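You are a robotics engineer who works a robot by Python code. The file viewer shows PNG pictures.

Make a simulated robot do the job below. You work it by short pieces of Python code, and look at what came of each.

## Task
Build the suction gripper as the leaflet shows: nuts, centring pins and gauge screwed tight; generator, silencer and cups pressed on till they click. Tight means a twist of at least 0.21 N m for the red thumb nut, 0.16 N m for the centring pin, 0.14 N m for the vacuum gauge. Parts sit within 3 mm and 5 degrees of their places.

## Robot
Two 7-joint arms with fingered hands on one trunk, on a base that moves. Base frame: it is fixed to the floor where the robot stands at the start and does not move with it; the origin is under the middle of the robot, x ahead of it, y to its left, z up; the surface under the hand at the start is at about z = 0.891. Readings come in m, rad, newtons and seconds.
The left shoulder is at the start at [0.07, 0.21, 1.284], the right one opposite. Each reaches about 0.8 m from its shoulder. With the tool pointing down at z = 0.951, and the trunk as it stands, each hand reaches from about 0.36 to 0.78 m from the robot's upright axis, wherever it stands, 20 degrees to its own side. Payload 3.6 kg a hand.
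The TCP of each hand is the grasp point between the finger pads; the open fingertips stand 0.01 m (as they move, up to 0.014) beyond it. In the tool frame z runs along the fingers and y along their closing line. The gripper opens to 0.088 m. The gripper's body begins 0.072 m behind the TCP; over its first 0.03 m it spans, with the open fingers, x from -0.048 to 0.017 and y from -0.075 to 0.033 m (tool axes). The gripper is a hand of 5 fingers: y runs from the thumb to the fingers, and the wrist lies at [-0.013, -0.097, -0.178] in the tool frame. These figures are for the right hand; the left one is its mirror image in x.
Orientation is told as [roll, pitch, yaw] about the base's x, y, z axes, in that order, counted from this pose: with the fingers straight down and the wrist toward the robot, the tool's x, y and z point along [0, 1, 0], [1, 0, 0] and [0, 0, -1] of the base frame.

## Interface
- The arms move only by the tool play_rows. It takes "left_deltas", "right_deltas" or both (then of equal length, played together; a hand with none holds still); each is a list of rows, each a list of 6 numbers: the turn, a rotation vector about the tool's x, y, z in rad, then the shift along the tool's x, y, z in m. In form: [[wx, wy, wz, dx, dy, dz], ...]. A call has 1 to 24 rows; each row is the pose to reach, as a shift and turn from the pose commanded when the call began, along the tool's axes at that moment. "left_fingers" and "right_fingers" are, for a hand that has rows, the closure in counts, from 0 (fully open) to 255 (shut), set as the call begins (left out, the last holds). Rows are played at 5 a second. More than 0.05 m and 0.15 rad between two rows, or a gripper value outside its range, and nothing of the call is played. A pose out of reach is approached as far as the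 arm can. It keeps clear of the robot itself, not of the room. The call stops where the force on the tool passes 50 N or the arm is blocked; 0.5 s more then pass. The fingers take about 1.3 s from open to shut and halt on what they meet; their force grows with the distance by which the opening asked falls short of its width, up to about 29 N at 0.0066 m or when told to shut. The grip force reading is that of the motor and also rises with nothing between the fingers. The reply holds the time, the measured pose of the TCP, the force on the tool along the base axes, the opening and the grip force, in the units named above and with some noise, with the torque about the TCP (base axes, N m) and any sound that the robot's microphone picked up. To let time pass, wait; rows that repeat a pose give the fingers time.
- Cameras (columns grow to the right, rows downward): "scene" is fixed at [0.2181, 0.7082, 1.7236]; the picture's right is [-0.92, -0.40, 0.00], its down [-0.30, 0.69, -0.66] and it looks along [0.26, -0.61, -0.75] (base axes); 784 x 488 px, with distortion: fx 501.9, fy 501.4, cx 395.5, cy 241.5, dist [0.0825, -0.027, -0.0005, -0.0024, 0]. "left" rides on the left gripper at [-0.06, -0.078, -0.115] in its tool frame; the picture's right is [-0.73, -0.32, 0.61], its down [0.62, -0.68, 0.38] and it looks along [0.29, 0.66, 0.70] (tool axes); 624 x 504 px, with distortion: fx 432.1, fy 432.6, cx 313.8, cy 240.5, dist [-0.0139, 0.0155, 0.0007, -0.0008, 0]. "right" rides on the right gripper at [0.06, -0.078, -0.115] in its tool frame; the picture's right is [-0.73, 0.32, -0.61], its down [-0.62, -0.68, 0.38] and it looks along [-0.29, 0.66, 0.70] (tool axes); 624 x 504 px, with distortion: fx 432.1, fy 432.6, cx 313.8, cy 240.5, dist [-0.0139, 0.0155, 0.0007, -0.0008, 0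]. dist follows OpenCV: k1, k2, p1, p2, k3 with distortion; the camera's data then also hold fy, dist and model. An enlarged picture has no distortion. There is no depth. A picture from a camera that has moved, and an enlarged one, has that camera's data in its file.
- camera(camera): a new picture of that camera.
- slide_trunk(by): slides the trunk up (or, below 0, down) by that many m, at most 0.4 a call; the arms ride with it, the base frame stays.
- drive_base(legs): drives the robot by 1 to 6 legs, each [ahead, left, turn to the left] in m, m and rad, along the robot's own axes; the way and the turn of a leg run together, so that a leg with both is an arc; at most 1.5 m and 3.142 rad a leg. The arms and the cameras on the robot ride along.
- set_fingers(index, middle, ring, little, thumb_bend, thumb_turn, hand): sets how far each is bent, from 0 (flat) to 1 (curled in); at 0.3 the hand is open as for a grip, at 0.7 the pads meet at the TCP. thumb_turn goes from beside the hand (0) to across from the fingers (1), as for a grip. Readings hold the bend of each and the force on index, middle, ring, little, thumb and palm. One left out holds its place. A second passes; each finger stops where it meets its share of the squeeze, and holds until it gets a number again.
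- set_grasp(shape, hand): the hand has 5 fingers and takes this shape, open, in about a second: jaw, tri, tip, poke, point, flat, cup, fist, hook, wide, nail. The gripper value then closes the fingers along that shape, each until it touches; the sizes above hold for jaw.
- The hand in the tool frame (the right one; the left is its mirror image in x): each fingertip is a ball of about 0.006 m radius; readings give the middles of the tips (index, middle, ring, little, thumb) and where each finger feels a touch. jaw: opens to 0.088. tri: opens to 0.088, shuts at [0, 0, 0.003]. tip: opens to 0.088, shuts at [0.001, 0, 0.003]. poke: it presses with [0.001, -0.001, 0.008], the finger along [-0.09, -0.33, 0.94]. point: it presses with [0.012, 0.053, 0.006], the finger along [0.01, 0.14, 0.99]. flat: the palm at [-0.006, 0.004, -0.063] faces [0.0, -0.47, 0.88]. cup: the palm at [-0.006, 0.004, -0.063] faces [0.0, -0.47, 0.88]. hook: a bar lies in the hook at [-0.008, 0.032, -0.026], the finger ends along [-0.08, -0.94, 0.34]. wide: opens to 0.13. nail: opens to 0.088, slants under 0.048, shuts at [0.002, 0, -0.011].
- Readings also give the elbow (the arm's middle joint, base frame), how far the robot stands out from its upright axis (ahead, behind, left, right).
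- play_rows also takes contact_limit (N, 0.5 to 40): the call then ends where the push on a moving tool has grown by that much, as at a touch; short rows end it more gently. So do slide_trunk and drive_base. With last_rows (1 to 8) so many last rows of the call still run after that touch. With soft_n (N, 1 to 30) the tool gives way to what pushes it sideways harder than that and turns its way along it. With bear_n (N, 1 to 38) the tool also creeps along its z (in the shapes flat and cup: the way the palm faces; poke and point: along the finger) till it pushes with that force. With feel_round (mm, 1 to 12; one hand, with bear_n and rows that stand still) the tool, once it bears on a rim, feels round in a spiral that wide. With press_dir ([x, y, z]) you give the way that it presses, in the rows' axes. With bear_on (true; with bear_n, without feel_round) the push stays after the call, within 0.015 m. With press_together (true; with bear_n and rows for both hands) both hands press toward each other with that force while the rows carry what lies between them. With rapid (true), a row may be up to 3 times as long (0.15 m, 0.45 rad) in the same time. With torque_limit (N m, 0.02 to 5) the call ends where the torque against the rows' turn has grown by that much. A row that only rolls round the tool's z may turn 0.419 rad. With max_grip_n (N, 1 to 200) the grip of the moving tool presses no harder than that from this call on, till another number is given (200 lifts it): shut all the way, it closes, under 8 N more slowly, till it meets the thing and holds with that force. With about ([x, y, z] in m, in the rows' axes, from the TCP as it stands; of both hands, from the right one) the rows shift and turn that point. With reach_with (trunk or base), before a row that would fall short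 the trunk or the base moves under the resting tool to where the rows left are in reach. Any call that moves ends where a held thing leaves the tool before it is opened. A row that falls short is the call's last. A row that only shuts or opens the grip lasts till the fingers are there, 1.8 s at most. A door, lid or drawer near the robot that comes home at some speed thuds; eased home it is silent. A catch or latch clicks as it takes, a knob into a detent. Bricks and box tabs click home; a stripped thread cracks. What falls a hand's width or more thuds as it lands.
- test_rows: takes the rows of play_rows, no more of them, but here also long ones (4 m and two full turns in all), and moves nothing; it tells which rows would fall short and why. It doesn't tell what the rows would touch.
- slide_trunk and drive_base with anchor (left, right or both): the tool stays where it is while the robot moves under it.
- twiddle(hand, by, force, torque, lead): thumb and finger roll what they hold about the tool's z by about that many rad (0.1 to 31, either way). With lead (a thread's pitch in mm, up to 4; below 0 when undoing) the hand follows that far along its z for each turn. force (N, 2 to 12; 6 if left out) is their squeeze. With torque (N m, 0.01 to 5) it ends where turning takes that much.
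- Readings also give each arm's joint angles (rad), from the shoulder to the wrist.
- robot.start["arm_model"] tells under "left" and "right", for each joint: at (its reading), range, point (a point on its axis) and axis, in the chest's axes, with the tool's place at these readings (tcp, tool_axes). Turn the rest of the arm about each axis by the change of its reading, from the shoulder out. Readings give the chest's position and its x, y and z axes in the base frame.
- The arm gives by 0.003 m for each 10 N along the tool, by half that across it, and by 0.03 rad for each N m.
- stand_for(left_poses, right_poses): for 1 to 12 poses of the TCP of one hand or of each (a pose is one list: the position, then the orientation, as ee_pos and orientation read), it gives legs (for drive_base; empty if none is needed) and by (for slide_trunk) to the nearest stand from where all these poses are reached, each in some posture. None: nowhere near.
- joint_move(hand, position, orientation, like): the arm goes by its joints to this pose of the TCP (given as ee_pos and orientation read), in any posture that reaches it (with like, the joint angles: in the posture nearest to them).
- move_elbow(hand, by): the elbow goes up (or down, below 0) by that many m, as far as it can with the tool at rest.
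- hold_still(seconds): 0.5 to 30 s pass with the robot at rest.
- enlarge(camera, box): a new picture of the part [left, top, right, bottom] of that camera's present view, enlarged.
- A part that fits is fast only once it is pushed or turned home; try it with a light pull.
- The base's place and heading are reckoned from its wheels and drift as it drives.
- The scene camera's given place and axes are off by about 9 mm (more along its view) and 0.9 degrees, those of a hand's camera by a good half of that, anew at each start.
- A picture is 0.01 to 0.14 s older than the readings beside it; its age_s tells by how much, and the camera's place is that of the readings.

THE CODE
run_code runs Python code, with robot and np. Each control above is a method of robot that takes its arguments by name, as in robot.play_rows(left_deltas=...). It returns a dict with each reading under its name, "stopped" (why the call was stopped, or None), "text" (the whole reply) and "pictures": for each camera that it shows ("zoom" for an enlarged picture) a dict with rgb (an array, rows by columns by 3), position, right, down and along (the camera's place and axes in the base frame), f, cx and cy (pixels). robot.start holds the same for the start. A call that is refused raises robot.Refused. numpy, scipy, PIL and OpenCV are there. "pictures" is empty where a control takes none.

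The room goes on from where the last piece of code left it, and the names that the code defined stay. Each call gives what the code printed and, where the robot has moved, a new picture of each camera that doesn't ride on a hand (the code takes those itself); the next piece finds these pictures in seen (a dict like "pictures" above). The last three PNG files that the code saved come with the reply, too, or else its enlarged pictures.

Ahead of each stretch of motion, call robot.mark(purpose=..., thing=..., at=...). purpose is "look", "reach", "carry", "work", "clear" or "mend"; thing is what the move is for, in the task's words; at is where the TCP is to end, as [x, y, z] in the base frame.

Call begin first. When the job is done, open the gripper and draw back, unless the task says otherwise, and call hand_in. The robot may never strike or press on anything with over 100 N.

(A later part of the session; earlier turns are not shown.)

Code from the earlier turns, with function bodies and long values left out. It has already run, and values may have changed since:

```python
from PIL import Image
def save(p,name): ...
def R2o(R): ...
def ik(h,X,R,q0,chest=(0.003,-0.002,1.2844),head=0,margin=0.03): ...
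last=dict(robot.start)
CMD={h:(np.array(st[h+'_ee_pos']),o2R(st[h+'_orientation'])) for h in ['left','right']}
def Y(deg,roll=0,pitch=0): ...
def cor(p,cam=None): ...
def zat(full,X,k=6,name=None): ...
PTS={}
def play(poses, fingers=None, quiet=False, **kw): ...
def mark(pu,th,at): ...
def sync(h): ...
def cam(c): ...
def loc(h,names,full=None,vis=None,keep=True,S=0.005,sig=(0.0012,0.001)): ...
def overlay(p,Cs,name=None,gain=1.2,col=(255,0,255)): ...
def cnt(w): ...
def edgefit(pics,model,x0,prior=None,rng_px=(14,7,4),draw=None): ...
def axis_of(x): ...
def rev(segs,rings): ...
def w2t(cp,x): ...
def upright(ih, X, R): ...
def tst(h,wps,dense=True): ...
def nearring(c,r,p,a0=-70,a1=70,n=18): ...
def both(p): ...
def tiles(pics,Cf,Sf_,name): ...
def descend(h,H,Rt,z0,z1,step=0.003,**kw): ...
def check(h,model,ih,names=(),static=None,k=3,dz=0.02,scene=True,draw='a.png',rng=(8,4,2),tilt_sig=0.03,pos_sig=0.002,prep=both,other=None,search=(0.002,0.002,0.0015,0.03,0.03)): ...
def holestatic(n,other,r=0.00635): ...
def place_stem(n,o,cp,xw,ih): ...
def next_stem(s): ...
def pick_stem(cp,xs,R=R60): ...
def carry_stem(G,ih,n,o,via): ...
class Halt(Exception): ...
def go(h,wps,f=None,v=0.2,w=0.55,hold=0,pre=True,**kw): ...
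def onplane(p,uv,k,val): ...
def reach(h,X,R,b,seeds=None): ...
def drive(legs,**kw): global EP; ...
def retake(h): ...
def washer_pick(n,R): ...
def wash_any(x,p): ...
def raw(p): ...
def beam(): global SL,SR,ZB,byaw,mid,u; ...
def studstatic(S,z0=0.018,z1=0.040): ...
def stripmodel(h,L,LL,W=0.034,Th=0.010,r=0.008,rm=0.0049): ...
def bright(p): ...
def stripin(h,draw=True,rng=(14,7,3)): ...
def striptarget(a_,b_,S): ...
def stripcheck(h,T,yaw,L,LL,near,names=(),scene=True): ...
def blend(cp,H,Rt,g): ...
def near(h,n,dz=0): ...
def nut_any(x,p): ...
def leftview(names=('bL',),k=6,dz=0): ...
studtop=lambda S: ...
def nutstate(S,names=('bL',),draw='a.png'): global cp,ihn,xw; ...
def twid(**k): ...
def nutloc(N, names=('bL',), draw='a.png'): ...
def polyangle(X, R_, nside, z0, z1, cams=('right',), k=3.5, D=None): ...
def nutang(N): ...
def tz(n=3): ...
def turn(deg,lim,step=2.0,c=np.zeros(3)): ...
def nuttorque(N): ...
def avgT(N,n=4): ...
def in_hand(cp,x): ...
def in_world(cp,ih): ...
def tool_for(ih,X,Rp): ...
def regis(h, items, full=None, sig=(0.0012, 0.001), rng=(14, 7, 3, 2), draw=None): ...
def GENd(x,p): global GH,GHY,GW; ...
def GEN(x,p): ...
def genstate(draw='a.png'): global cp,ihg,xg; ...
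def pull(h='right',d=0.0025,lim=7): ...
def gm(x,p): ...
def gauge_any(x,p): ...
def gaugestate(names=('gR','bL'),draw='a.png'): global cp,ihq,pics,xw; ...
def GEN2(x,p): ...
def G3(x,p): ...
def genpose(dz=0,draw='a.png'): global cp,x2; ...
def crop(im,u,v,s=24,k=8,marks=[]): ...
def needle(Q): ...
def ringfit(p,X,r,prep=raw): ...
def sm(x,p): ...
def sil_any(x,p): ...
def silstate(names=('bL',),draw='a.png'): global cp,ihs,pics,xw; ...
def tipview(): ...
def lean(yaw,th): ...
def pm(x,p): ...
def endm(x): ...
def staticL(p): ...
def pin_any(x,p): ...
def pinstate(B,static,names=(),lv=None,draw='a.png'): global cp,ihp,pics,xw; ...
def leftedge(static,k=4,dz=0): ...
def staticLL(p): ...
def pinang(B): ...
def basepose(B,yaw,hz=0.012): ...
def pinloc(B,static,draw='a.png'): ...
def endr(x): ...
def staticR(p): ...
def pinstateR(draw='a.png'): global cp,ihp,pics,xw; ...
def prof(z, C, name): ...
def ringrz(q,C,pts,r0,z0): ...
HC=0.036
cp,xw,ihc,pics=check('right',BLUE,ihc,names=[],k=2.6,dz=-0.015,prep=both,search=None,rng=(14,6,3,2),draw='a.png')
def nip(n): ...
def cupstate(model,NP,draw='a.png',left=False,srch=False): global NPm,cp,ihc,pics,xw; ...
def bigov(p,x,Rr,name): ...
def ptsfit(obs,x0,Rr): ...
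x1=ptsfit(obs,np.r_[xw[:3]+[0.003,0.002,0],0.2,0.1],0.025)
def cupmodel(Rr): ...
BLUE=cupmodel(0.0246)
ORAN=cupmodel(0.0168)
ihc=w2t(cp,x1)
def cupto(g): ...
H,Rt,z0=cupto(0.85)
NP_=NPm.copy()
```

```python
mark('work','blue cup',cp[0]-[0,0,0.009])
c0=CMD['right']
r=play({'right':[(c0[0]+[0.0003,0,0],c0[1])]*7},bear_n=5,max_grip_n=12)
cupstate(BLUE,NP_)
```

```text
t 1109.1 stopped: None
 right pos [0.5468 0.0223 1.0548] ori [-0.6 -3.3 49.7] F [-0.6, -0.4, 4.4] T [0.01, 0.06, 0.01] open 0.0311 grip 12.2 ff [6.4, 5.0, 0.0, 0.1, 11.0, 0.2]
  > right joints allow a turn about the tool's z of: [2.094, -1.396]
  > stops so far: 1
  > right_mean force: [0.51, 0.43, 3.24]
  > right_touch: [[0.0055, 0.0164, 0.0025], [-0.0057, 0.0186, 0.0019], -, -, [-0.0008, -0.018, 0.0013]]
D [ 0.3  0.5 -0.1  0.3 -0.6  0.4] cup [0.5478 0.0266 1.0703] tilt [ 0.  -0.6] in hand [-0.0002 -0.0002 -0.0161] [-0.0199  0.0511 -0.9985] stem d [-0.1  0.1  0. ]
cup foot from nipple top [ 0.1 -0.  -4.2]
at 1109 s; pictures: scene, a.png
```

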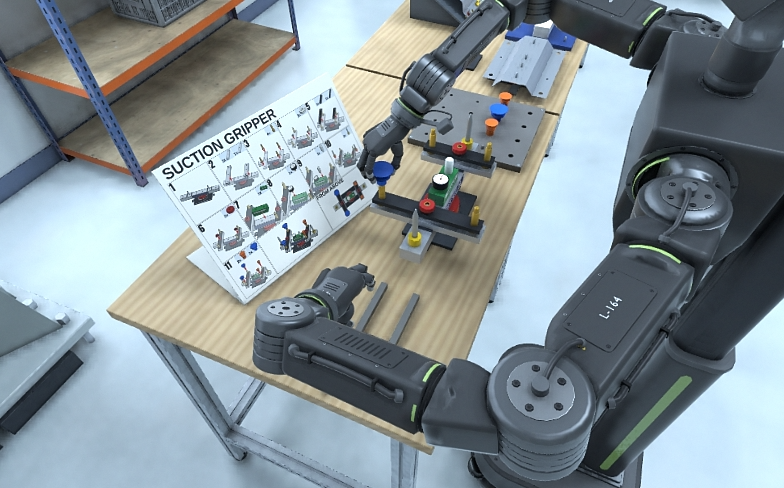

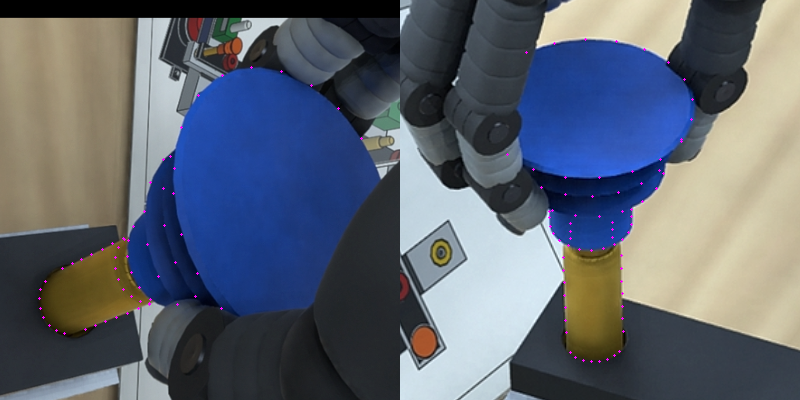

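```python
r=play({'right':[CMD['right']]*8},bear_n=10,max_grip_n=16)
cupstate(BLUE,NP_)
```

```text
t 1111.1 stopped: None
 right pos [0.5473 0.0237 1.0488] ori [-0.6 -3.3 49.7] F [-0.4, -0.1, 3.7] T [0.03, -0.08, 0.0] open 0.0305 grip 16.2 ff [8.0, 6.2, 0.1, 0.0, 12.2, 0.1]
  > right joints allow a turn about the tool's z of: [2.094, -1.396]
  > stops so far: 1
  > right_mean force: [-0.08, -0.21, 6.56]
  > right_touch: [[0.0052, 0.0169, 0.0006], [-0.0053, 0.0175, 0.0017], -, -, [-0.0003, -0.0177, -0.0011]]
D [ 0.3  0.4 -0.1 -0.1 -0.4  0.3] cup [0.5485 0.0277 1.069 ] tilt [1.1 1. ] in hand [-0.0005  0.0005 -0.0193] [-0.0166  0.0853 -0.9962] stem d [-0.1  0.   0. ]
cup foot from nipple top [ 0.1  0.1 -5.5]
at 1111 s; pictures: scene, a.png
```

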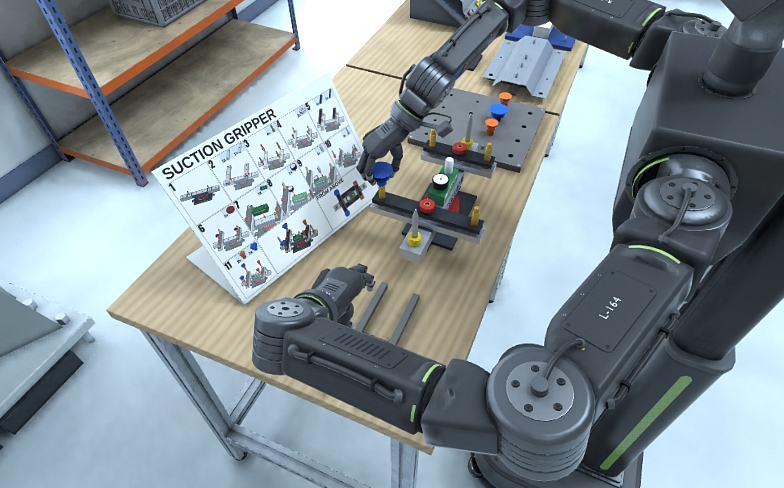

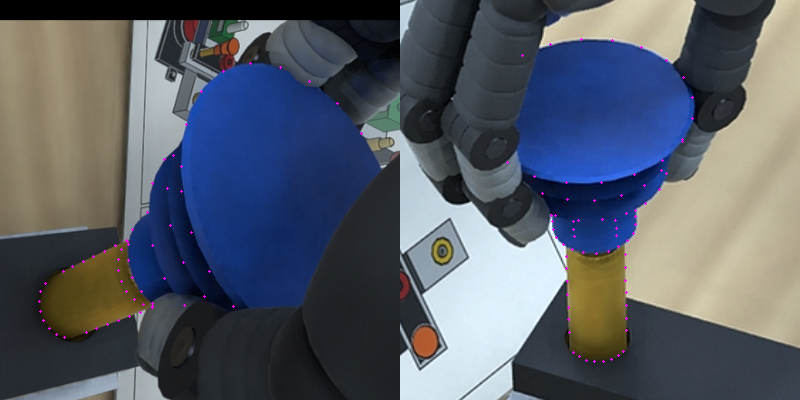

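```python
def presscup(NP,ztop,F=16,yaw=None,n=8):
    c0=cp; CMD['right']=cp; yaw=np.degrees(R2o(cp[1]))[2] if yaw is None else yaw; R=Y(yaw)
    play({'right':[(c0[0]+[0,0,0.001],c0[1])]*2},fingers={'right':cnt(0.06)},quiet=True)
    A=np.r_[NP[:2],ztop+0.015]-R@np.array([0,-0.0005,0])
    go('right',[(A,R)],v=0.06,quiet=True)
    play({'right':[(A,R)]*3},fingers={'right':250},max_grip_n=12,quiet=True)
    r=play({'right':[(A-[0,0,z_],R) for z_ in (0.002,0.004,0.006)]},quiet=True)
    r=play({'right':[CMD['right']]*n},bear_n=F)
    return r
r=presscup(NP_,xw[2],F=16,n=10)
def cuptop(model,NP,draw='a.png',z0=None):
    ps=both(cor(zat(cam('scene'),NP+[0,0,0.005],9))); ps['sc']=1.3
    S=rev([],[(-0.0006,model,-70,70),(-0.0103,0.8*model,-50,50),(-0.0183,0.72*model,-50,50),(-0.036,0.0097,-70,70)]); best=[]
    for z_ in (1.0625,1.066,1.069):
        x=edgefit([ps],lambda x,p:S(np.r_[x[:3],0,0],p),np.r_[NP[:2],z_],prior=lambda x:(x[:2]-NP[:2])/0.00008,rng_px=(8,4,2)); best.append(x)
    print('cup top z',[round(float(b[2]),4) for b in best]); x=best[0]
    p0=cor(zat(cam('scene'),NP+[0,0,0.005],9)); Image.fromarray(overlay(p0,S(np.r_[x[:3],0,0],p0))).save(draw)
cuptop(0.0246,NP_)
```

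```text
t 1120.7 stopped: None
 right pos [0.5472 0.023  1.0695] ori [ 0.3 -0.3 49.8] F [0.4, 2.2, 12.6] T [0.1, -0.03, -0.01] open 0.0029 grip 0.1 ff [14.9, 0.0, 0.0, 0.1, 0.0, 0.0]
  > right joints allow a turn about the tool's z of: [1.92, -1.222]
  > heard: snap
  > stops so far: 1
  > right_mean force: [-0.79, 0.04, 11.55]
  > right_touch: [[0.0034, 0.0046, 0.0082], -, -, -, -]
cup top z [1.0635, 1.0635, 1.0691]
at 1121 s; pictures: scene, a.png
```

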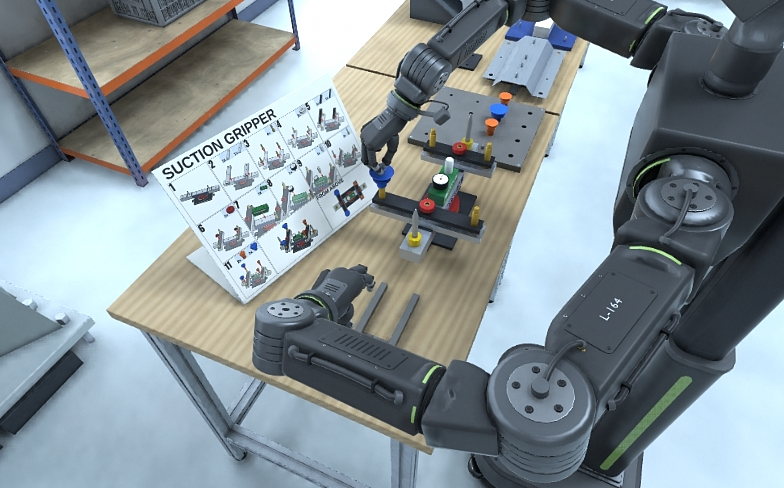

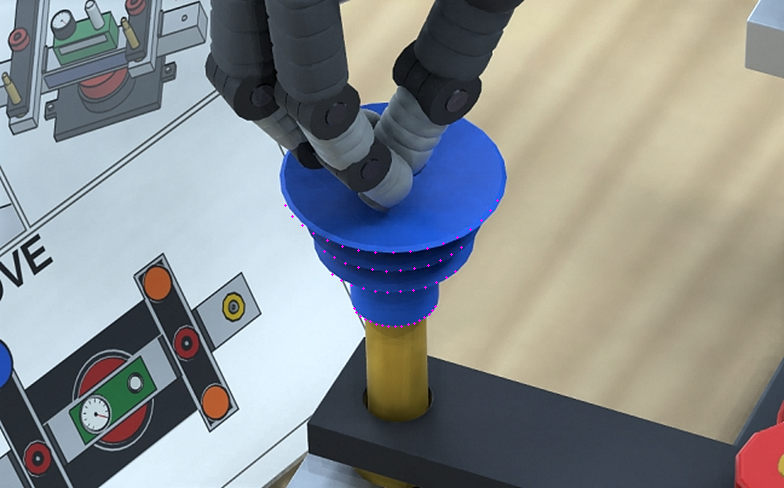

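```python
c0=sync('right')
mark('clear','blue cup',c0[0]+[0,0,0.02])
r=play({'right':[(c0[0]+[0,0,z_],c0[1]) for z_ in (0.004,0.012,0.02)]},quiet=True); print([l for l in r['text'].split('\n') if 'heard' in l])
c0=sync('right'); C2=PTS['blue2'].copy()
mark('reach','blue cup',C2+[0,0,-0.011])
w=[(np.array([0.543,-0.02,1.10]),Y(48)),(np.array([0.52,-0.17,1.102]),Y(45)),(np.array([0.482,-0.33,1.07]),Y(42)),(C2+[0.006,0.016,0.06],Y(40)),(C2+[0,0,0.022],Y(40))]
r=go('right',w,f=cnt(0.064),hold=2)
full=cam('right'); cp,D=loc('right',['blue2','or2'],full,keep=False); save(full,'b.png')
def cupon(Rr,NP,draw='a.png',left=False):
    S=rev([(-0.034,-0.031,0.0098,0.0098,4)],[(0,Rr,90,270),(-0.0006,Rr,-90,90),(-0.0103,0.8*Rr,-60,60),(-0.0183,0.72*Rr,-60,60),(-0.036,0.0097,-80,80)])
    p0=cor(zat(cam('scene'),NP+[0,0,0.005],9)); ps=both(p0); ps['sc']=1.3
    x=edgefit([ps],lambda x,p:S(x,p),np.r_[NP[:2],1.0635,0,0],prior=lambda x:np.r_[((x[:3]-0.031*axis_of(x))[:2]-NP[:2])/0.0001,x[3:]/0.1],rng_px=(10,5,3,2))
    print('cup top',x[:3],'tilt',np.degrees(x[3:]).round(1)); 
    if draw: tiles([p0],lambda p:S(x,p),lambda p:[],draw)
    return x
NIP={'hLF':NP_.copy()}; cupon(0.0246,NP_)
```

```text
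[]
t 1125.9 stopped: None
 right pos [ 0.4247 -0.4683  0.9552] ori [ 0.   0.1 40. ] F [-0.8, -0.2, -0.3] T [-0.02, -0.04, 0.01] open 0.0625 grip 0.1 ff [0.0, 0.0, 0.1, 0.0, 0.1, 0.0]
  > right joints allow a turn about the tool's z of: [0.349, -1.396]
  > stops so far: 1
  > right_mean force: [-0.17, 0.11, -0.32]
r blue2 d [-1.5  1.3] r 24.97 res 0.07  | or2 out | 
loc right 1 D [-0.2  0.4 -0.1  1.5  0.8 -0. ] res 1.5 tool [ 0.4271 -0.4642  0.9574] [-0.17  0.02 40.14]
cup top [0.5477 0.0268 1.0635] tilt [-0.2 -0.1]
at 1126 s; pictures: scene, b.png, a.png
```

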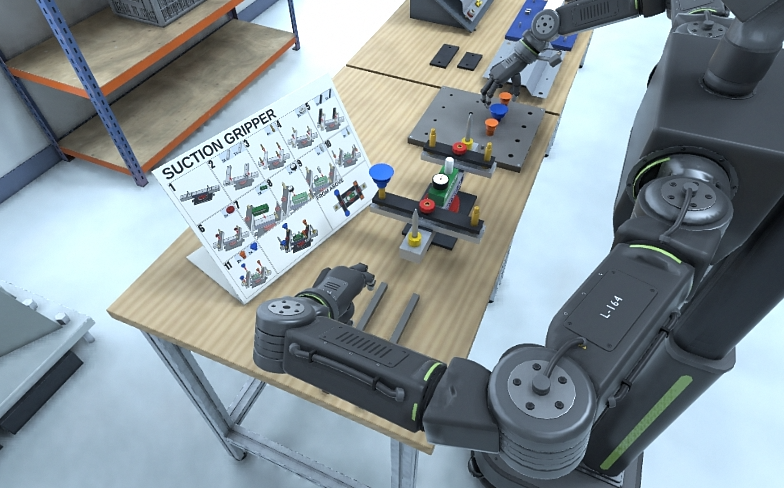

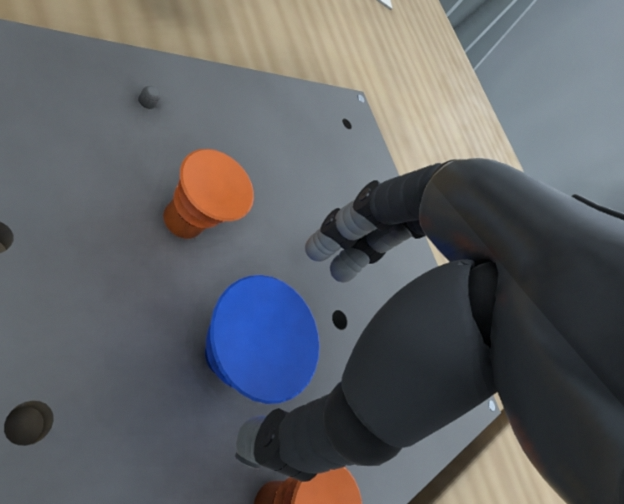

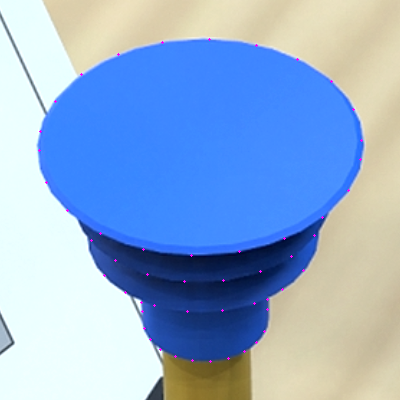

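```python
def pickcup(name,model,ih0,dz=0.011,grip=10):
    global cp,ihc,xw,pics
    C=PTS[name].copy()
    CMD['right']=cp; G=np.r_[cp[0][:2]+0.7*(C[:2]-cp[0][:2]),C[2]-dz]
    r=go('right',[(G,cp[1])],v=0.05,hold=1,quiet=True)
    cp,D=loc('right',[name],keep=False); e=w2t(cp,np.r_[C,0,0])[0]; print('cup in tool',e)
    assert np.abs(e[:2]).max()<0.0035
    CMD['right']=cp; c0=cp
    if np.linalg.norm(e[:2])>0.0012: c0=(cp[0]+cp[1]@np.r_[0.55*e[:2],0],cp[1])
    r=play({'right':[c0]*5},fingers={'right':255},max_grip_n=grip)
    return c0
def cupinhand(model,ih0,draw='a.png'):
    global cp,ihc,xw,pics
    cp,xw,ihc,pics=check('right',model,ih0,names=[],k=2.6,dz=-0.015,prep=both,search=(0.001,0.001,0.001,0.05,0.05),rng=(12,6,3,2),tilt_sig=0.06,draw=draw)
IHB=(np.array([0.0002,-0.0006,-0.0145]),np.array([-0.01,0.045,-0.999]))
c0=pickcup('blue2',BLUE,IHB)
NP_=nip('hLN')
mark('carry','blue cup',NP_+[0,0,0.016])
r=play({'right':[(c0[0]+[0,0,z_],c0[1]) for z_ in (0.002,0.006,0.013,0.024,0.036,0.045)]})
cupinhand(BLUE,IHB)
CMD['right']=cp
Hc,Rc_=upright(ihc,NP_+[0,0,HC],Y(85)); print(Hc,np.degrees(R2o(Rc_)))
w=[(np.array([0.427,-0.45,1.03]),Y(42)),(np.array([0.422,-0.365,1.092]),Y(52)),(np.array([0.412,-0.24,1.106]),Y(66)),(np.array([0.40,-0.10,1.106]),Y(78)),(Hc+[0.012,-0.024,0.038],Rc_),(Hc+[0,0,0.009],Rc_)]
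print(tst('right',w),tst('right',w+[(Hc-[0,0,0.015],Rc_)]))
ch=np.array(last['chest position']); q=np.array(last['right_joint angles'])
for X,R in w: q,e=ik('right',X,R,q,chest=ch); print(X,q.round(2),round(e*1e3,1))
```

```text
r blue2 d [-2.4 -0.6] r 24.78 res 0.08  | 
loc right 1 D [ 0.2  0.3 -0.1  1.4 -1.1  0.2] res 1.4 tool [ 0.4276 -0.4596  0.9255] [-0.1   0.03 40.13]
cup in tool [-0.0012 -0.0012 -0.0096]
t 1131.0 stopped: None
 right pos [ 0.4261 -0.4662  0.9244] ori [ 0.   0.2 40. ] F [0.3, -0.1, 0.6] T [0.01, 0.01, 0.0] open 0.0332 grip 10.1 ff [5.3, 4.8, 0.0, 0.0, 9.5, 0.0]
  > right joints allow a turn about the tool's z of: [0.175, -1.571]
  > stops so far: 1
  > right_mean force: [0.05, -0.23, -0.05]
  > right_touch: [[0.0065, 0.0198, 0.0001], [-0.0051, 0.0179, 0.0017], -, -, [-0.0004, -0.0219, -0.0031]]
t 1132.7 stopped: None
 right pos [ 0.4266 -0.4652  0.9689] ori [ 0.   0.2 40. ] F [0.9, 0.2, -0.1] T [-0.01, -0.02, 0.0] open 0.0328 grip 9.6 ff [5.2, 4.8, 0.0, 0.0, 9.3, 0.0]
  > right joints allow a turn about the tool's z of: [0.349, -1.047]
  > stops so far: 1
  > right_touch: [[0.0062, 0.0194, 0.0004], [-0.0061, 0.0177, 0.0025], -, -, [0.0006, -0.0196, -0.002]]
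D [ 0.2  0.1  0.   0.4 -0.4  1.4] part [ 0.4286 -0.4601  0.9812] tilt [3.3 1.5] in hand [ 0.0008  0.     -0.0122] [-0.0182  0.0615 -0.9979]
[0.35   0.0236 1.0624] [-1.0445 -3.5231 85.0321]
every row is in reach every row is in reach
[ 0.427 -0.45   1.03 ] [ 1.58  1.66 -1.76  1.82  1.96 -0.88 -0.75] 0.0
[ 0.422 -0.365  1.092] [ 1.67  1.59 -1.65  2.02  1.91 -1.03 -0.57] 0.0
[ 0.412 -0.24   1.106] [ 1.7   1.36 -1.64  2.19  1.86 -0.99 -0.39] 0.0
[ 0.4   -0.1    1.106] [ 1.7   0.94 -1.65  2.21  1.73 -0.91 -0.13] 0.0
[ 0.362  -0.0004  1.1004] [ 1.67  0.66 -1.64  2.23  1.53 -0.81  0.12] 0.0
[0.35   0.0236 1.0714] [ 1.6   0.57 -1.68  2.23  1.36 -0.79  0.25] 0.0
at 1133 s; pictures: scene, a.png
```

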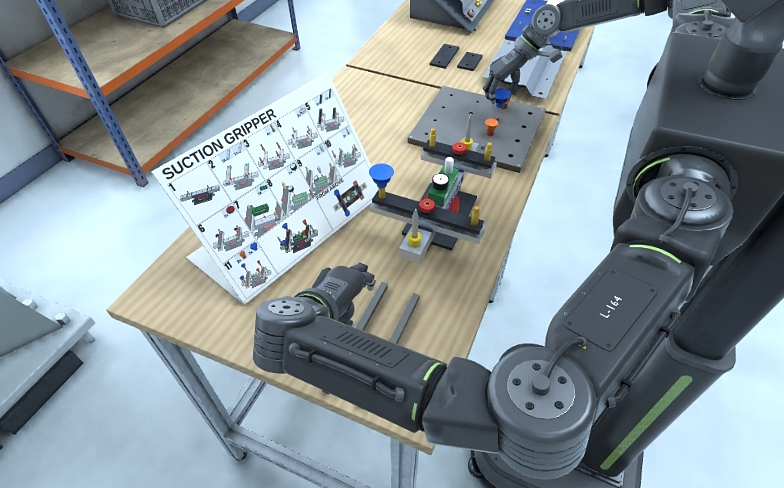

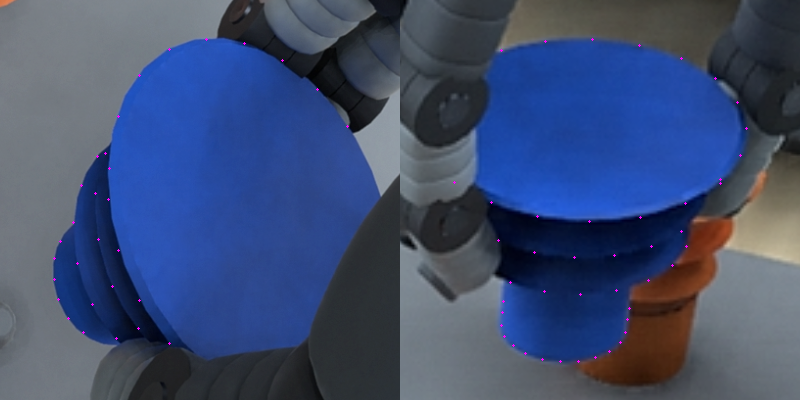

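```python
Hc,Rc_=upright(ihc,NP_+[0,0,HC],Y(64))
w=[(np.array([0.427,-0.45,1.03]),Y(42)),(np.array([0.422,-0.365,1.092]),Y(50)),(np.array([0.415,-0.24,1.106]),Y(60)),(np.array([0.403,-0.10,1.106]),Y(64)),(Hc+[0.012,-0.024,0.038],Rc_),(Hc+[0,0,0.009],Rc_)]
q=np.array(last['right_joint angles']); q4=[]
for X,R in w: q,e=ik('right',X,R,q,chest=ch); q4.append(q[3])
t=tst('right',w+[(Hc-[0,0,0.015],Rc_)]); print(np.round(q4,2),t); assert max(q4)<2.44 and 'every' in t
r=go('right',w,hold=2)
cupstate(BLUE,NP_); z=zat(cam('left'),NP_+[0,0,0.01],4,'c.png')
```

```text
[1.82 2.03 2.22 2.28 2.35 2.34] every row is in reach
t 1137.2 stopped: None
 right pos [0.3458 0.0194 1.0697] ori [-1.1 -3.6 64.1] F [0.0, 0.0, -0.3] T [-0.01, 0.01, -0.03] open 0.0326 grip 9.9 ff [4.9, 4.6, 0.0, 0.0, 8.8, 0.0]
  > right joints allow a turn about the tool's z of: [2.269, -2.967]
  > stops so far: 1
  > right_mean force: [-0.01, 0.06, -0.28]
  > right_touch: [[0.0061, 0.0181, 0.0005], [-0.0061, 0.0177, 0.0021], -, -, [-0.0003, -0.0198, -0.0023]]
D [ 0.3  0.5 -0.1  0.9 -0.9  0.7] cup [0.3469 0.0239 1.0843] tilt [ 0.1 -0. ] in hand [ 0.0009 -0.0006 -0.0138] [-0.0232  0.0619 -0.9978] stem d [-0.3  1.6  0. ]
cup foot from nipple top [-1.8 -0.8  9.8]
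at 1137 s; pictures: scene, a.png, c.png
```

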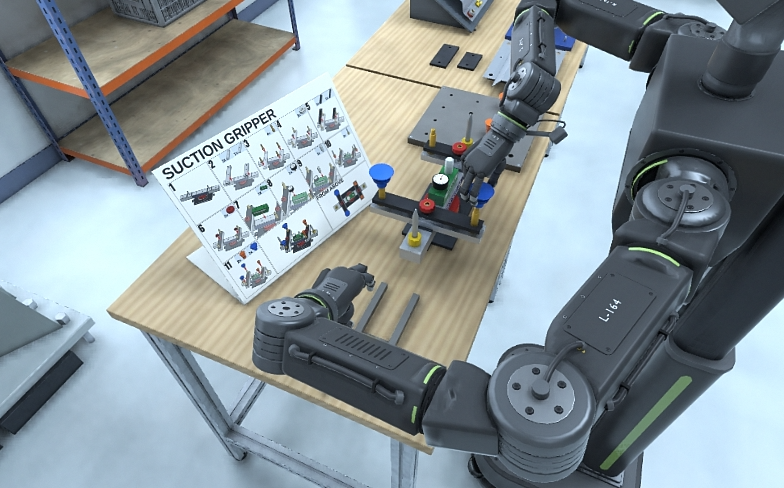

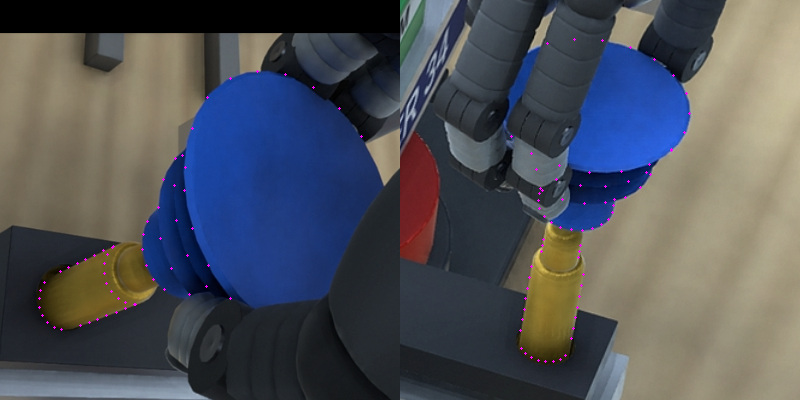

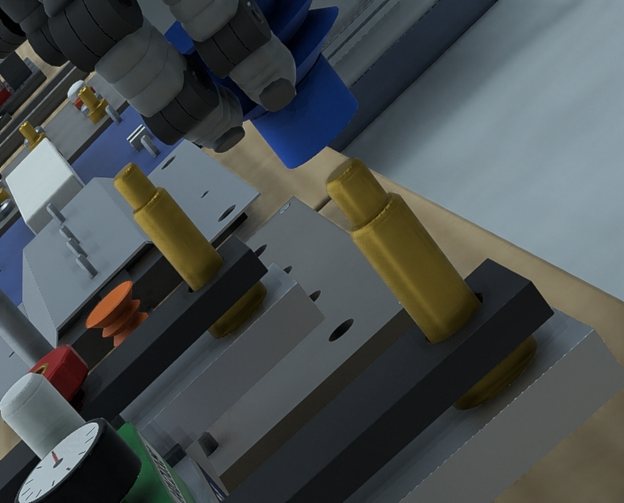

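```python
H,Rt,z0=cupto(0.7)
r=play({'right':[(H+[0,0,z_],Rt) for z_ in (0.008,0.0055,0.0035,0.0035,0.0035)]})
NP_=NPm.copy(); cupstate(BLUE,NP_,left=True)
```

```text
t 1138.3 stopped: None
 right pos [0.3483 0.0187 1.065 ] ori [-1.1 -3.6 64.1] F [-0.3, 0.3, -0.1] T [0.01, 0.02, 0.01] open 0.0326 grip 10.2 ff [4.9, 4.7, 0.1, 0.0, 8.9, 0.1]
  > right joints allow a turn about the tool's z of: [2.269, -2.967]
  > stops so far: 1
  > right_mean force: [0.16, 0.36, -0.14]
  > right_touch: [[0.0066, 0.0181, 0.0009], [-0.0055, 0.0177, 0.0027], -, -, [0.0006, -0.0198, -0.0021]]
D [0.  0.1 0.1 0.5 0.5 1.2] cup [0.3484 0.0233 1.0784] tilt [0.1 0.4] in hand [ 0.0008 -0.0004 -0.0135] [-0.0191  0.0683 -0.9975] stem d [-0.1  0.1  0. ]
cup foot from nipple top [-0.2 -1.7  3.9]
at 1138 s; pictures: scene, a.png
```

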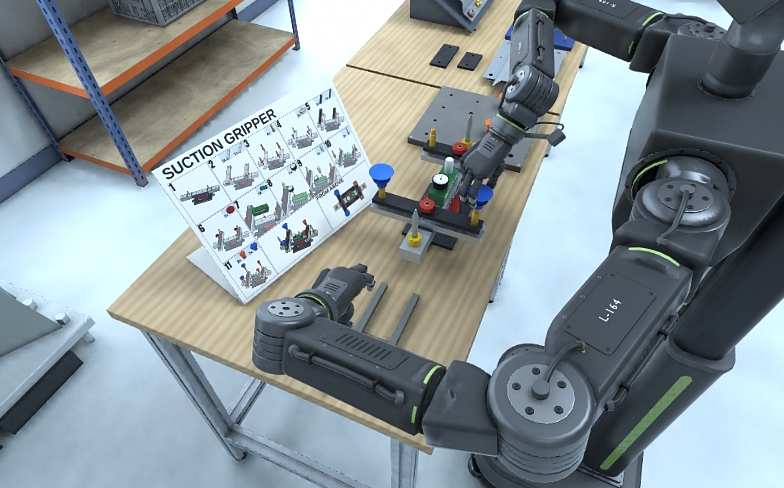

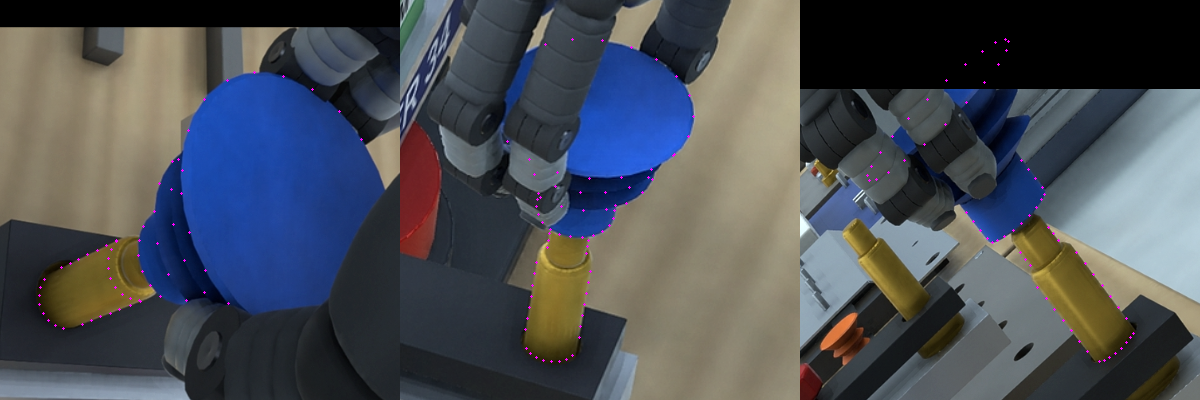

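```python
H,Rt,z0=cupto(0.65)
r=descend('right',H,Rt,z0,-0.006,step=0.0015,contact_limit=3)
cupstate(BLUE,NP_,left=True)
```

```text
t 1140.4 stopped: stopped in row 7 (right hand): the force on the tool changed by as much as was asked; the commanded pose now lies on the row's line, as far along as the tool got
 right pos [0.3489 0.0195 1.058 ] ori [-1.1 -3.6 64.1] F [0.1, 0.4, -1.9] T [0.03, -0.01, 0.0] open 0.0325 grip 10.3 ff [5.3, 5.1, 0.0, 0.0, 9.3, 0.0]
  > right joints allow a turn about the tool's z of: [2.269, -3.142]
  > stops so far: 1
  > stopped in row 7 (right hand): the force on the tool changed by as much as was asked; the commanded pose now lies on the row's line, as far along as the tool got
  > right_touch: [[0.0065, 0.0185, 0.0024], [-0.0055, 0.0174, 0.0023], -, -, [0.0005, -0.0206, -0.0028]]
D [ 0.3  0.1  0.2  0.5 -0.6  1.2] cup [0.3485 0.0242 1.0724] tilt [-0.2 -0. ] in hand [ 0.0008 -0.0005 -0.0141] [-0.0189  0.0604 -0.998 ] stem d [ 0.  -0.1  0. ]
cup foot from nipple top [-0.1 -0.3 -2.1]
at 1140 s; pictures: scene, a.png
```

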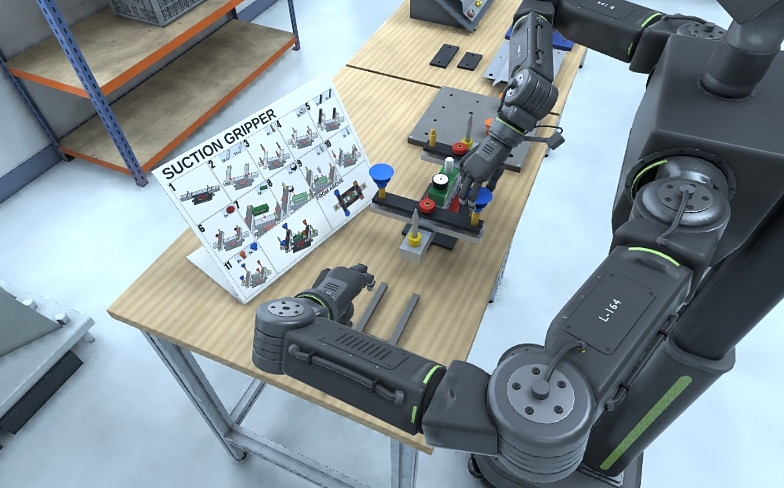

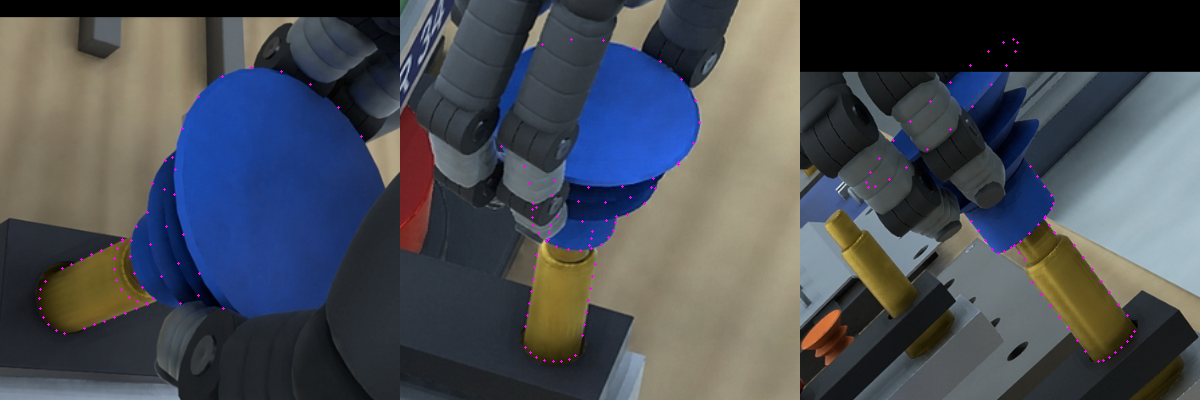

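```python
mark('work','blue cup',cp[0]-[0,0,0.003])
r=play({'right':[CMD['right']]*7},bear_n=6,max_grip_n=15)
cupstate(BLUE,NP_,left=True,draw='b.png')
assert xw[2]<1.0712 and np.abs(xw[3:]).max()<0.05
def presscup(NP,ztop,F=16,n=9,ow=0.06):
    c0=cp; CMD['right']=cp; R=Y(np.degrees(R2o(cp[1]))[2])
    play({'right':[(c0[0]+[0,0,0.001],c0[1])]*2},fingers={'right':cnt(ow)},quiet=True)
    A=np.r_[NP[:2],ztop+0.015]-R@np.array([0.003,0.0035,0])
    go('right',[(A,R)],v=0.06,quiet=True)
    play({'right':[(A,R)]*2+[(A-[0,0,0.002],R)]},fingers={'right':250},max_grip_n=12,quiet=True)
    r=play({'right':[(A-[0,0,z_],R) for z_ in (0.004,0.006)]},quiet=True)
    r=play({'right':[CMD['right']]*n},bear_n=F)
    return r
r=presscup(NP_,xw[2],F=16,n=10)
cuptop(0.0246,NP_)
```

```text
t 1141.9 stopped: None
 right pos [0.3477 0.021  1.0549] ori [-1.2 -3.6 64.1] F [-1.1, -1.2, 4.6] T [-0.02, 0.0, 0.01] open 0.0316 grip 14.9 ff [6.8, 5.2, 0.0, 0.0, 13.1, 0.0]
  > right joints allow a turn about the tool's z of: [2.094, -3.316]
  > stops so far: 1
  > right_mean force: [-0.09, -0.58, 3.18]
  > right_touch: [[0.0076, 0.0169, 0.0024], [-0.0064, 0.0162, 0.0012], -, -, [-0.0013, -0.0192, 0.0003]]
D [-0.   0.2 -0.1  0.4  0.1  0.6] cup [0.3481 0.0247 1.0703] tilt [-0.7  0.2] in hand [ 0.0008 -0.0006 -0.0151] [-0.0068  0.0598 -0.9982] stem d [-0.1  0.2  0. ]
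cup foot from nipple top [ 0.1 -0.2 -4.2]
t 1150.9 stopped: None
 right pos [0.3483 0.016  1.0705] ori [ 0.1 -0.6 64. ] F [0.9, -0.7, 17.2] T [0.02, 0.01, -0.05] open 0.0010 grip 0.2 ff [6.9, 2.2, 0.0, 0.0, 8.2, 0.1]
  > right joints allow a turn about the tool's z of: [2.269, -2.618]
  > heard: snap
  > stops so far: 1
  > right_mean force: [0.22, -0.35, 10.83]
  > right_touch: [[0.0052, 0.0096, 0.0097], [-0.0081, 0.0051, 0.0093], -, -, [0.003, -0.0086, 0.0099]]
cup top z [1.0635, 1.0635, 1.0692]
at 1151 s; pictures: scene, b.png, a.png
```

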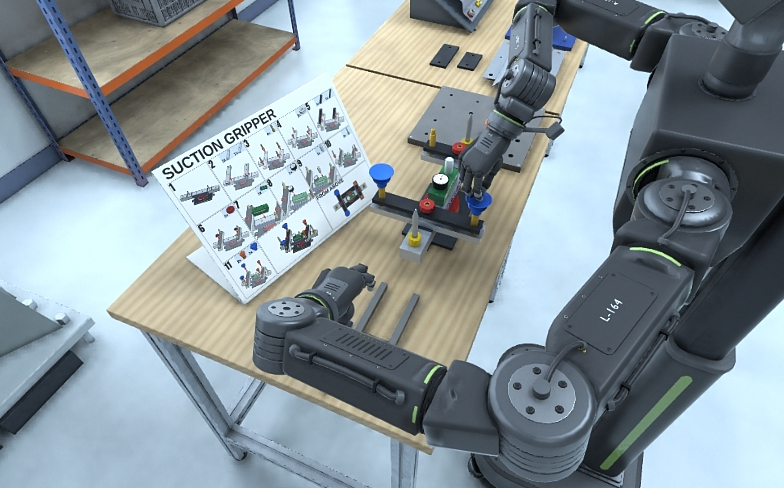

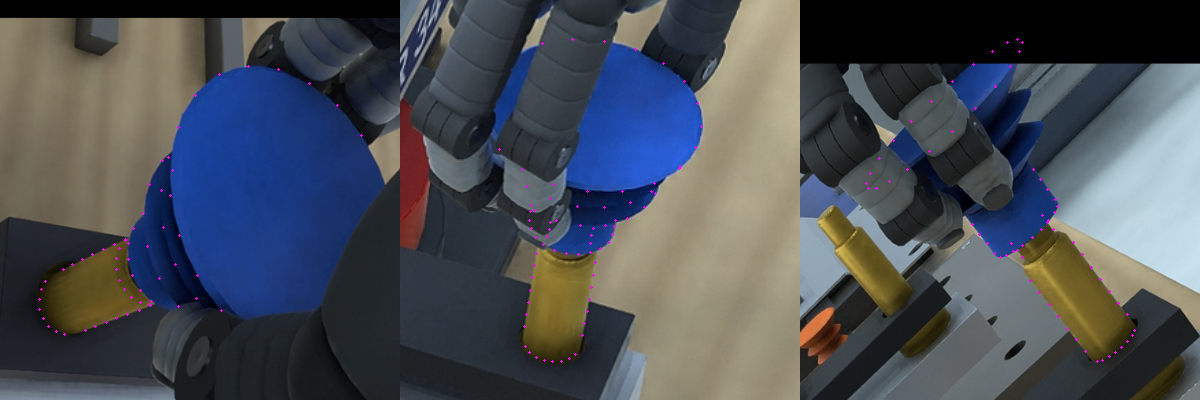

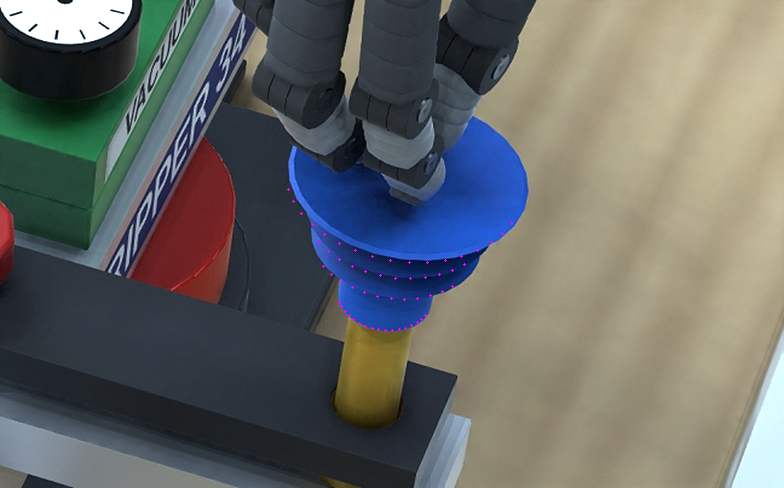

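```python
NIP['hLN']=NP_.copy()
c0=sync('right')
mark('clear','blue cup',c0[0]+[0,0,0.02])
r=play({'right':[(c0[0]+[0,0,z_],c0[1]) for z_ in (0.005,0.014,0.022)]},quiet=True); print([l for l in r['text'].split('\n') if 'heard' in l])
c0=sync('right'); C2=PTS['or1'].copy()
mark('reach','orange cup',C2+[0,0,-0.011])
w=[(np.array([0.37,-0.02,1.10]),Y(64)),(np.array([0.403,-0.12,1.10]),Y(62)),(np.array([0.41,-0.26,1.096]),Y(54)),(np.array([0.421,-0.365,1.04]),Y(45)),(C2+[0,0,0.022],Y(40))]
r=go('right',w,f=cnt(0.048),hold=2)
full=cam('right'); cp,D=loc('right',['or1'],full,keep=False); save(full,'b.png')
cupon(0.0246,NIP['hLN'])
```

```text
[]
t 1156.3 stopped: None
 right pos [ 0.4285 -0.4005  0.9565] ori [-0.2  0.1 40.2] F [-0.5, 0.5, 0.2] T [0.01, -0.03, -0.01] open 0.0486 grip 0.0 ff [0.1, 0.0, 0.0, 0.0, 0.1, 0.0]
  > right joints allow a turn about the tool's z of: [0.175, -1.745]
  > stops so far: 1
  > right_mean force: [0.44, -0.17, -0.18]
r or1 d [0.1 0.2] r 17.00 res 0.02  | 
loc right 1 D [-0.1  0.  -0.   0.   0.2 -0.1] res 0.2 tool [ 0.4303 -0.3958  0.957 ] [-0.2   0.03 40.32]
cup top [0.3484 0.0244 1.0635] tilt [-0.3 -0.5]
at 1156 s; pictures: scene, b.png, a.png
```

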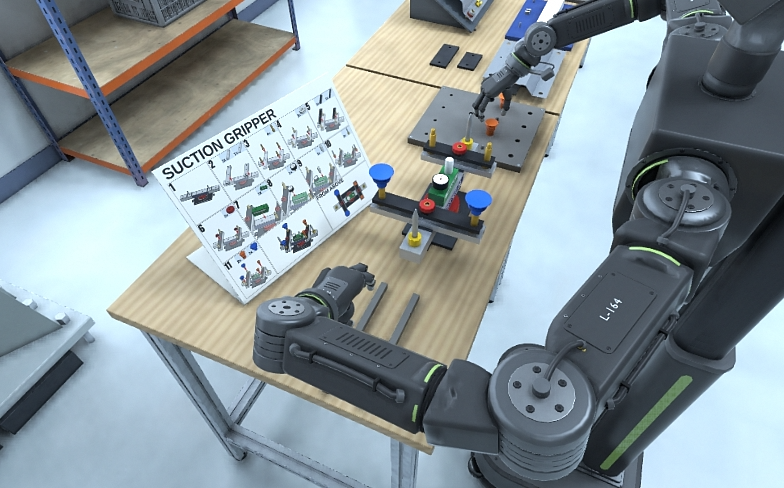

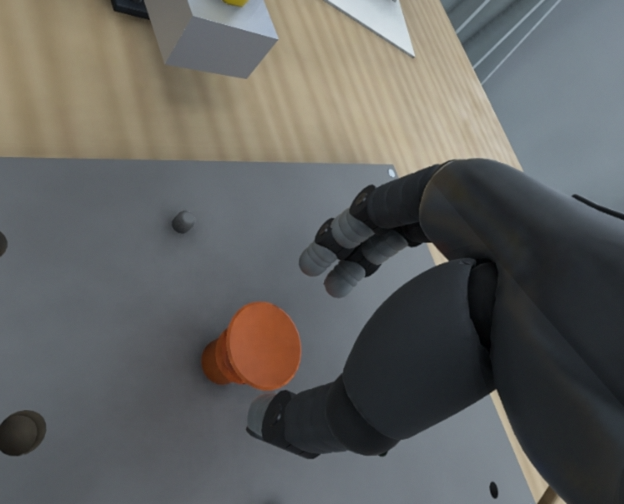

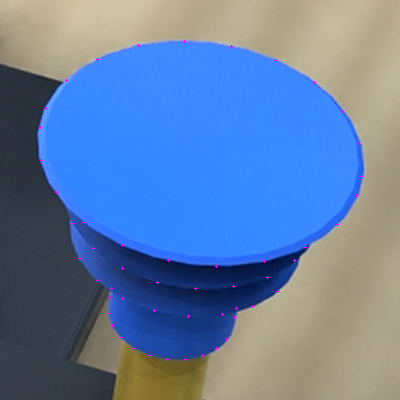

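```python
IHO=(np.array([0.0,-0.0003,-0.0238]),np.array([0,0.0,-1.0]))
c0=pickcup('or1',ORAN,IHO,dz=0.0235,grip=12)
NP_=nip('hSF')
mark('carry','orange cup',NP_+[0,0,0.003])
r=play({'right':[(c0[0]+[0,0,z_],c0[1]) for z_ in (0.002,0.006,0.013,0.024,0.036,0.045)]})
cupinhand(ORAN,IHO); save(cam('right'),'b.png')
```

```text
r or1 d [-1.7 -0.4] r 16.83 res 0.07  | 
loc right 1 D [ 0.2  0.2 -0.   0.9 -0.8  0.1] res 0.9 tool [ 0.4271 -0.3943  0.9122] [-0.18  0.12 40.39]
cup in tool [-0.0012 -0.0004 -0.0229]
t 1161.0 stopped: None
 right pos [ 0.4264 -0.3997  0.91  ] ori [-0.1  0.1 40.2] F [-0.8, 0.8, 0.3] T [0.0, 0.0, 0.0] open 0.0098 grip 8.3 ff [3.6, 5.1, 0.0, 0.1, 8.6, 0.0]
  > right joints allow a turn about the tool's z of: [0.0, -2.269]
  > stops so far: 1
  > right_mean force: [-0.83, 0.36, 0.7]
  > right_touch: [[0.0058, 0.007, 0.0024], [-0.006, 0.0072, 0.0039], -, -, [-0.0007, -0.0102, 0.0037]]
t 1162.8 stopped: None
 right pos [ 0.4267 -0.3984  0.9569] ori [-0.2  0.1 40.2] F [0.2, 0.6, -0.6] T [0.01, -0.03, 0.01] open 0.0097 grip 8.7 ff [3.5, 5.5, 0.0, 0.0, 8.5, 0.0]
  > right joints allow a turn about the tool's z of: [0.175, -1.745]
  > stops so far: 1
  > right_touch: [[0.0065, 0.007, 0.0032], [-0.0059, 0.0084, 0.0037], -, -, [-0.0006, -0.01, 0.0024]]
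D [ 0.1  0.5 -0.   1.9 -0.1  0.4] part [ 0.4291 -0.3946  0.9811] tilt [2.6 1.3] in hand [-0.0011  0.001  -0.0239] [-0.017   0.0463 -0.9988]
at 1163 s; pictures: scene, a.png, b.png
```

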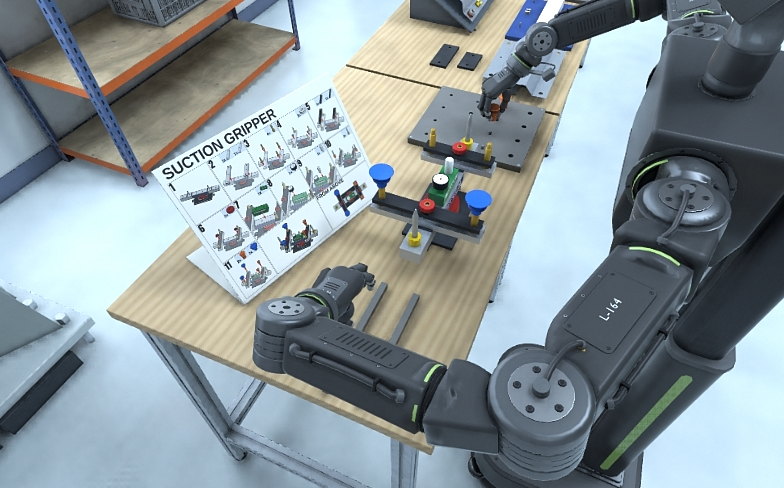

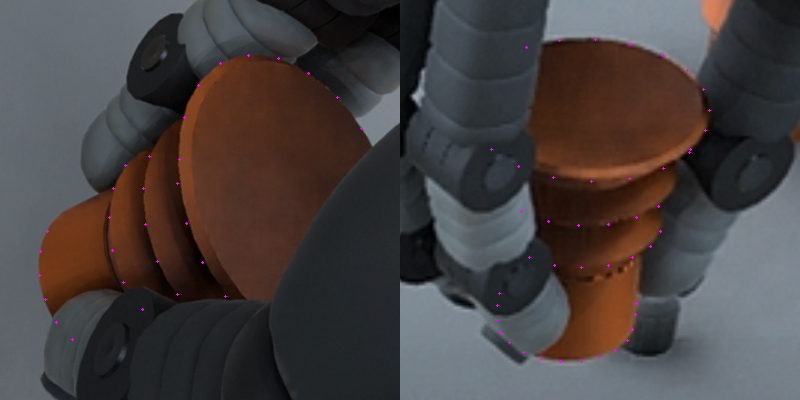

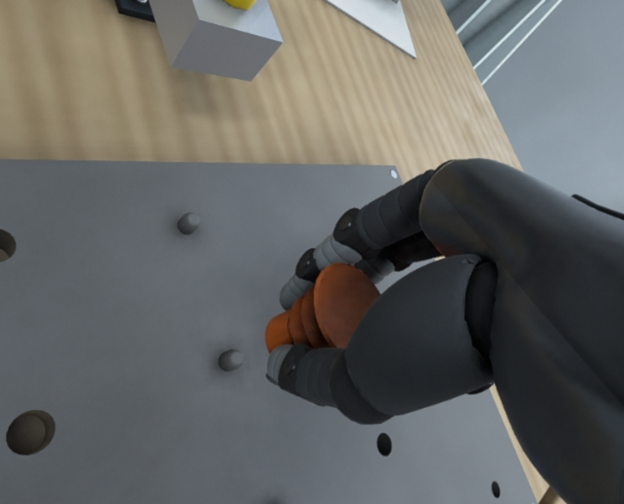

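```python
CMD['right']=cp
Hc,Rc_=upright(ihc,NP_+[0,0,HC],Y(28)); print(Hc)
w=[(np.array([0.436,-0.39,1.02]),Y(39)),(np.array([0.485,-0.33,1.078]),Y(34)),(np.array([0.511,-0.225,1.087]),Rc_),(Hc+[0,0,0.009],Rc_)]
r=go('right',w,hold=2,v=0.18)
cupstate(ORAN,NP_); save(cam('right'),'b.png')
```

```text
[ 0.5117 -0.1733  1.0506]
t 1165.9 stopped: None
 right pos [ 0.5122 -0.1785  1.0603] ori [-0.6 -2.7 27.8] F [0.6, -0.6, -0.5] T [0.02, -0.02, -0.01] open 0.0112 grip 8.1 ff [3.8, 6.2, 0.1, 0.1, 8.9, 0.0]
  > right joints allow a turn about the tool's z of: [2.269, -2.094]
  > stops so far: 1
  > right_mean force: [0.38, 0.15, -0.3]
  > right_touch: [[0.0047, 0.0068, 0.0036], [-0.0055, 0.0081, 0.0031], -, -, [-0.0011, -0.0102, 0.0023]]
D [ 0.5  0.6 -0.1  0.5 -1.   1.4] cup [ 0.5138 -0.1758  1.0851] tilt [-0.1 -0.1] in hand [-0.002   0.0005 -0.0245] [-0.0151  0.0452 -0.9989] stem d [0.3 0.4 0. ]
cup foot from nipple top [ 1.7 -2.2 10.6]
at 1166 s; pictures: scene, a.png, b.png
```

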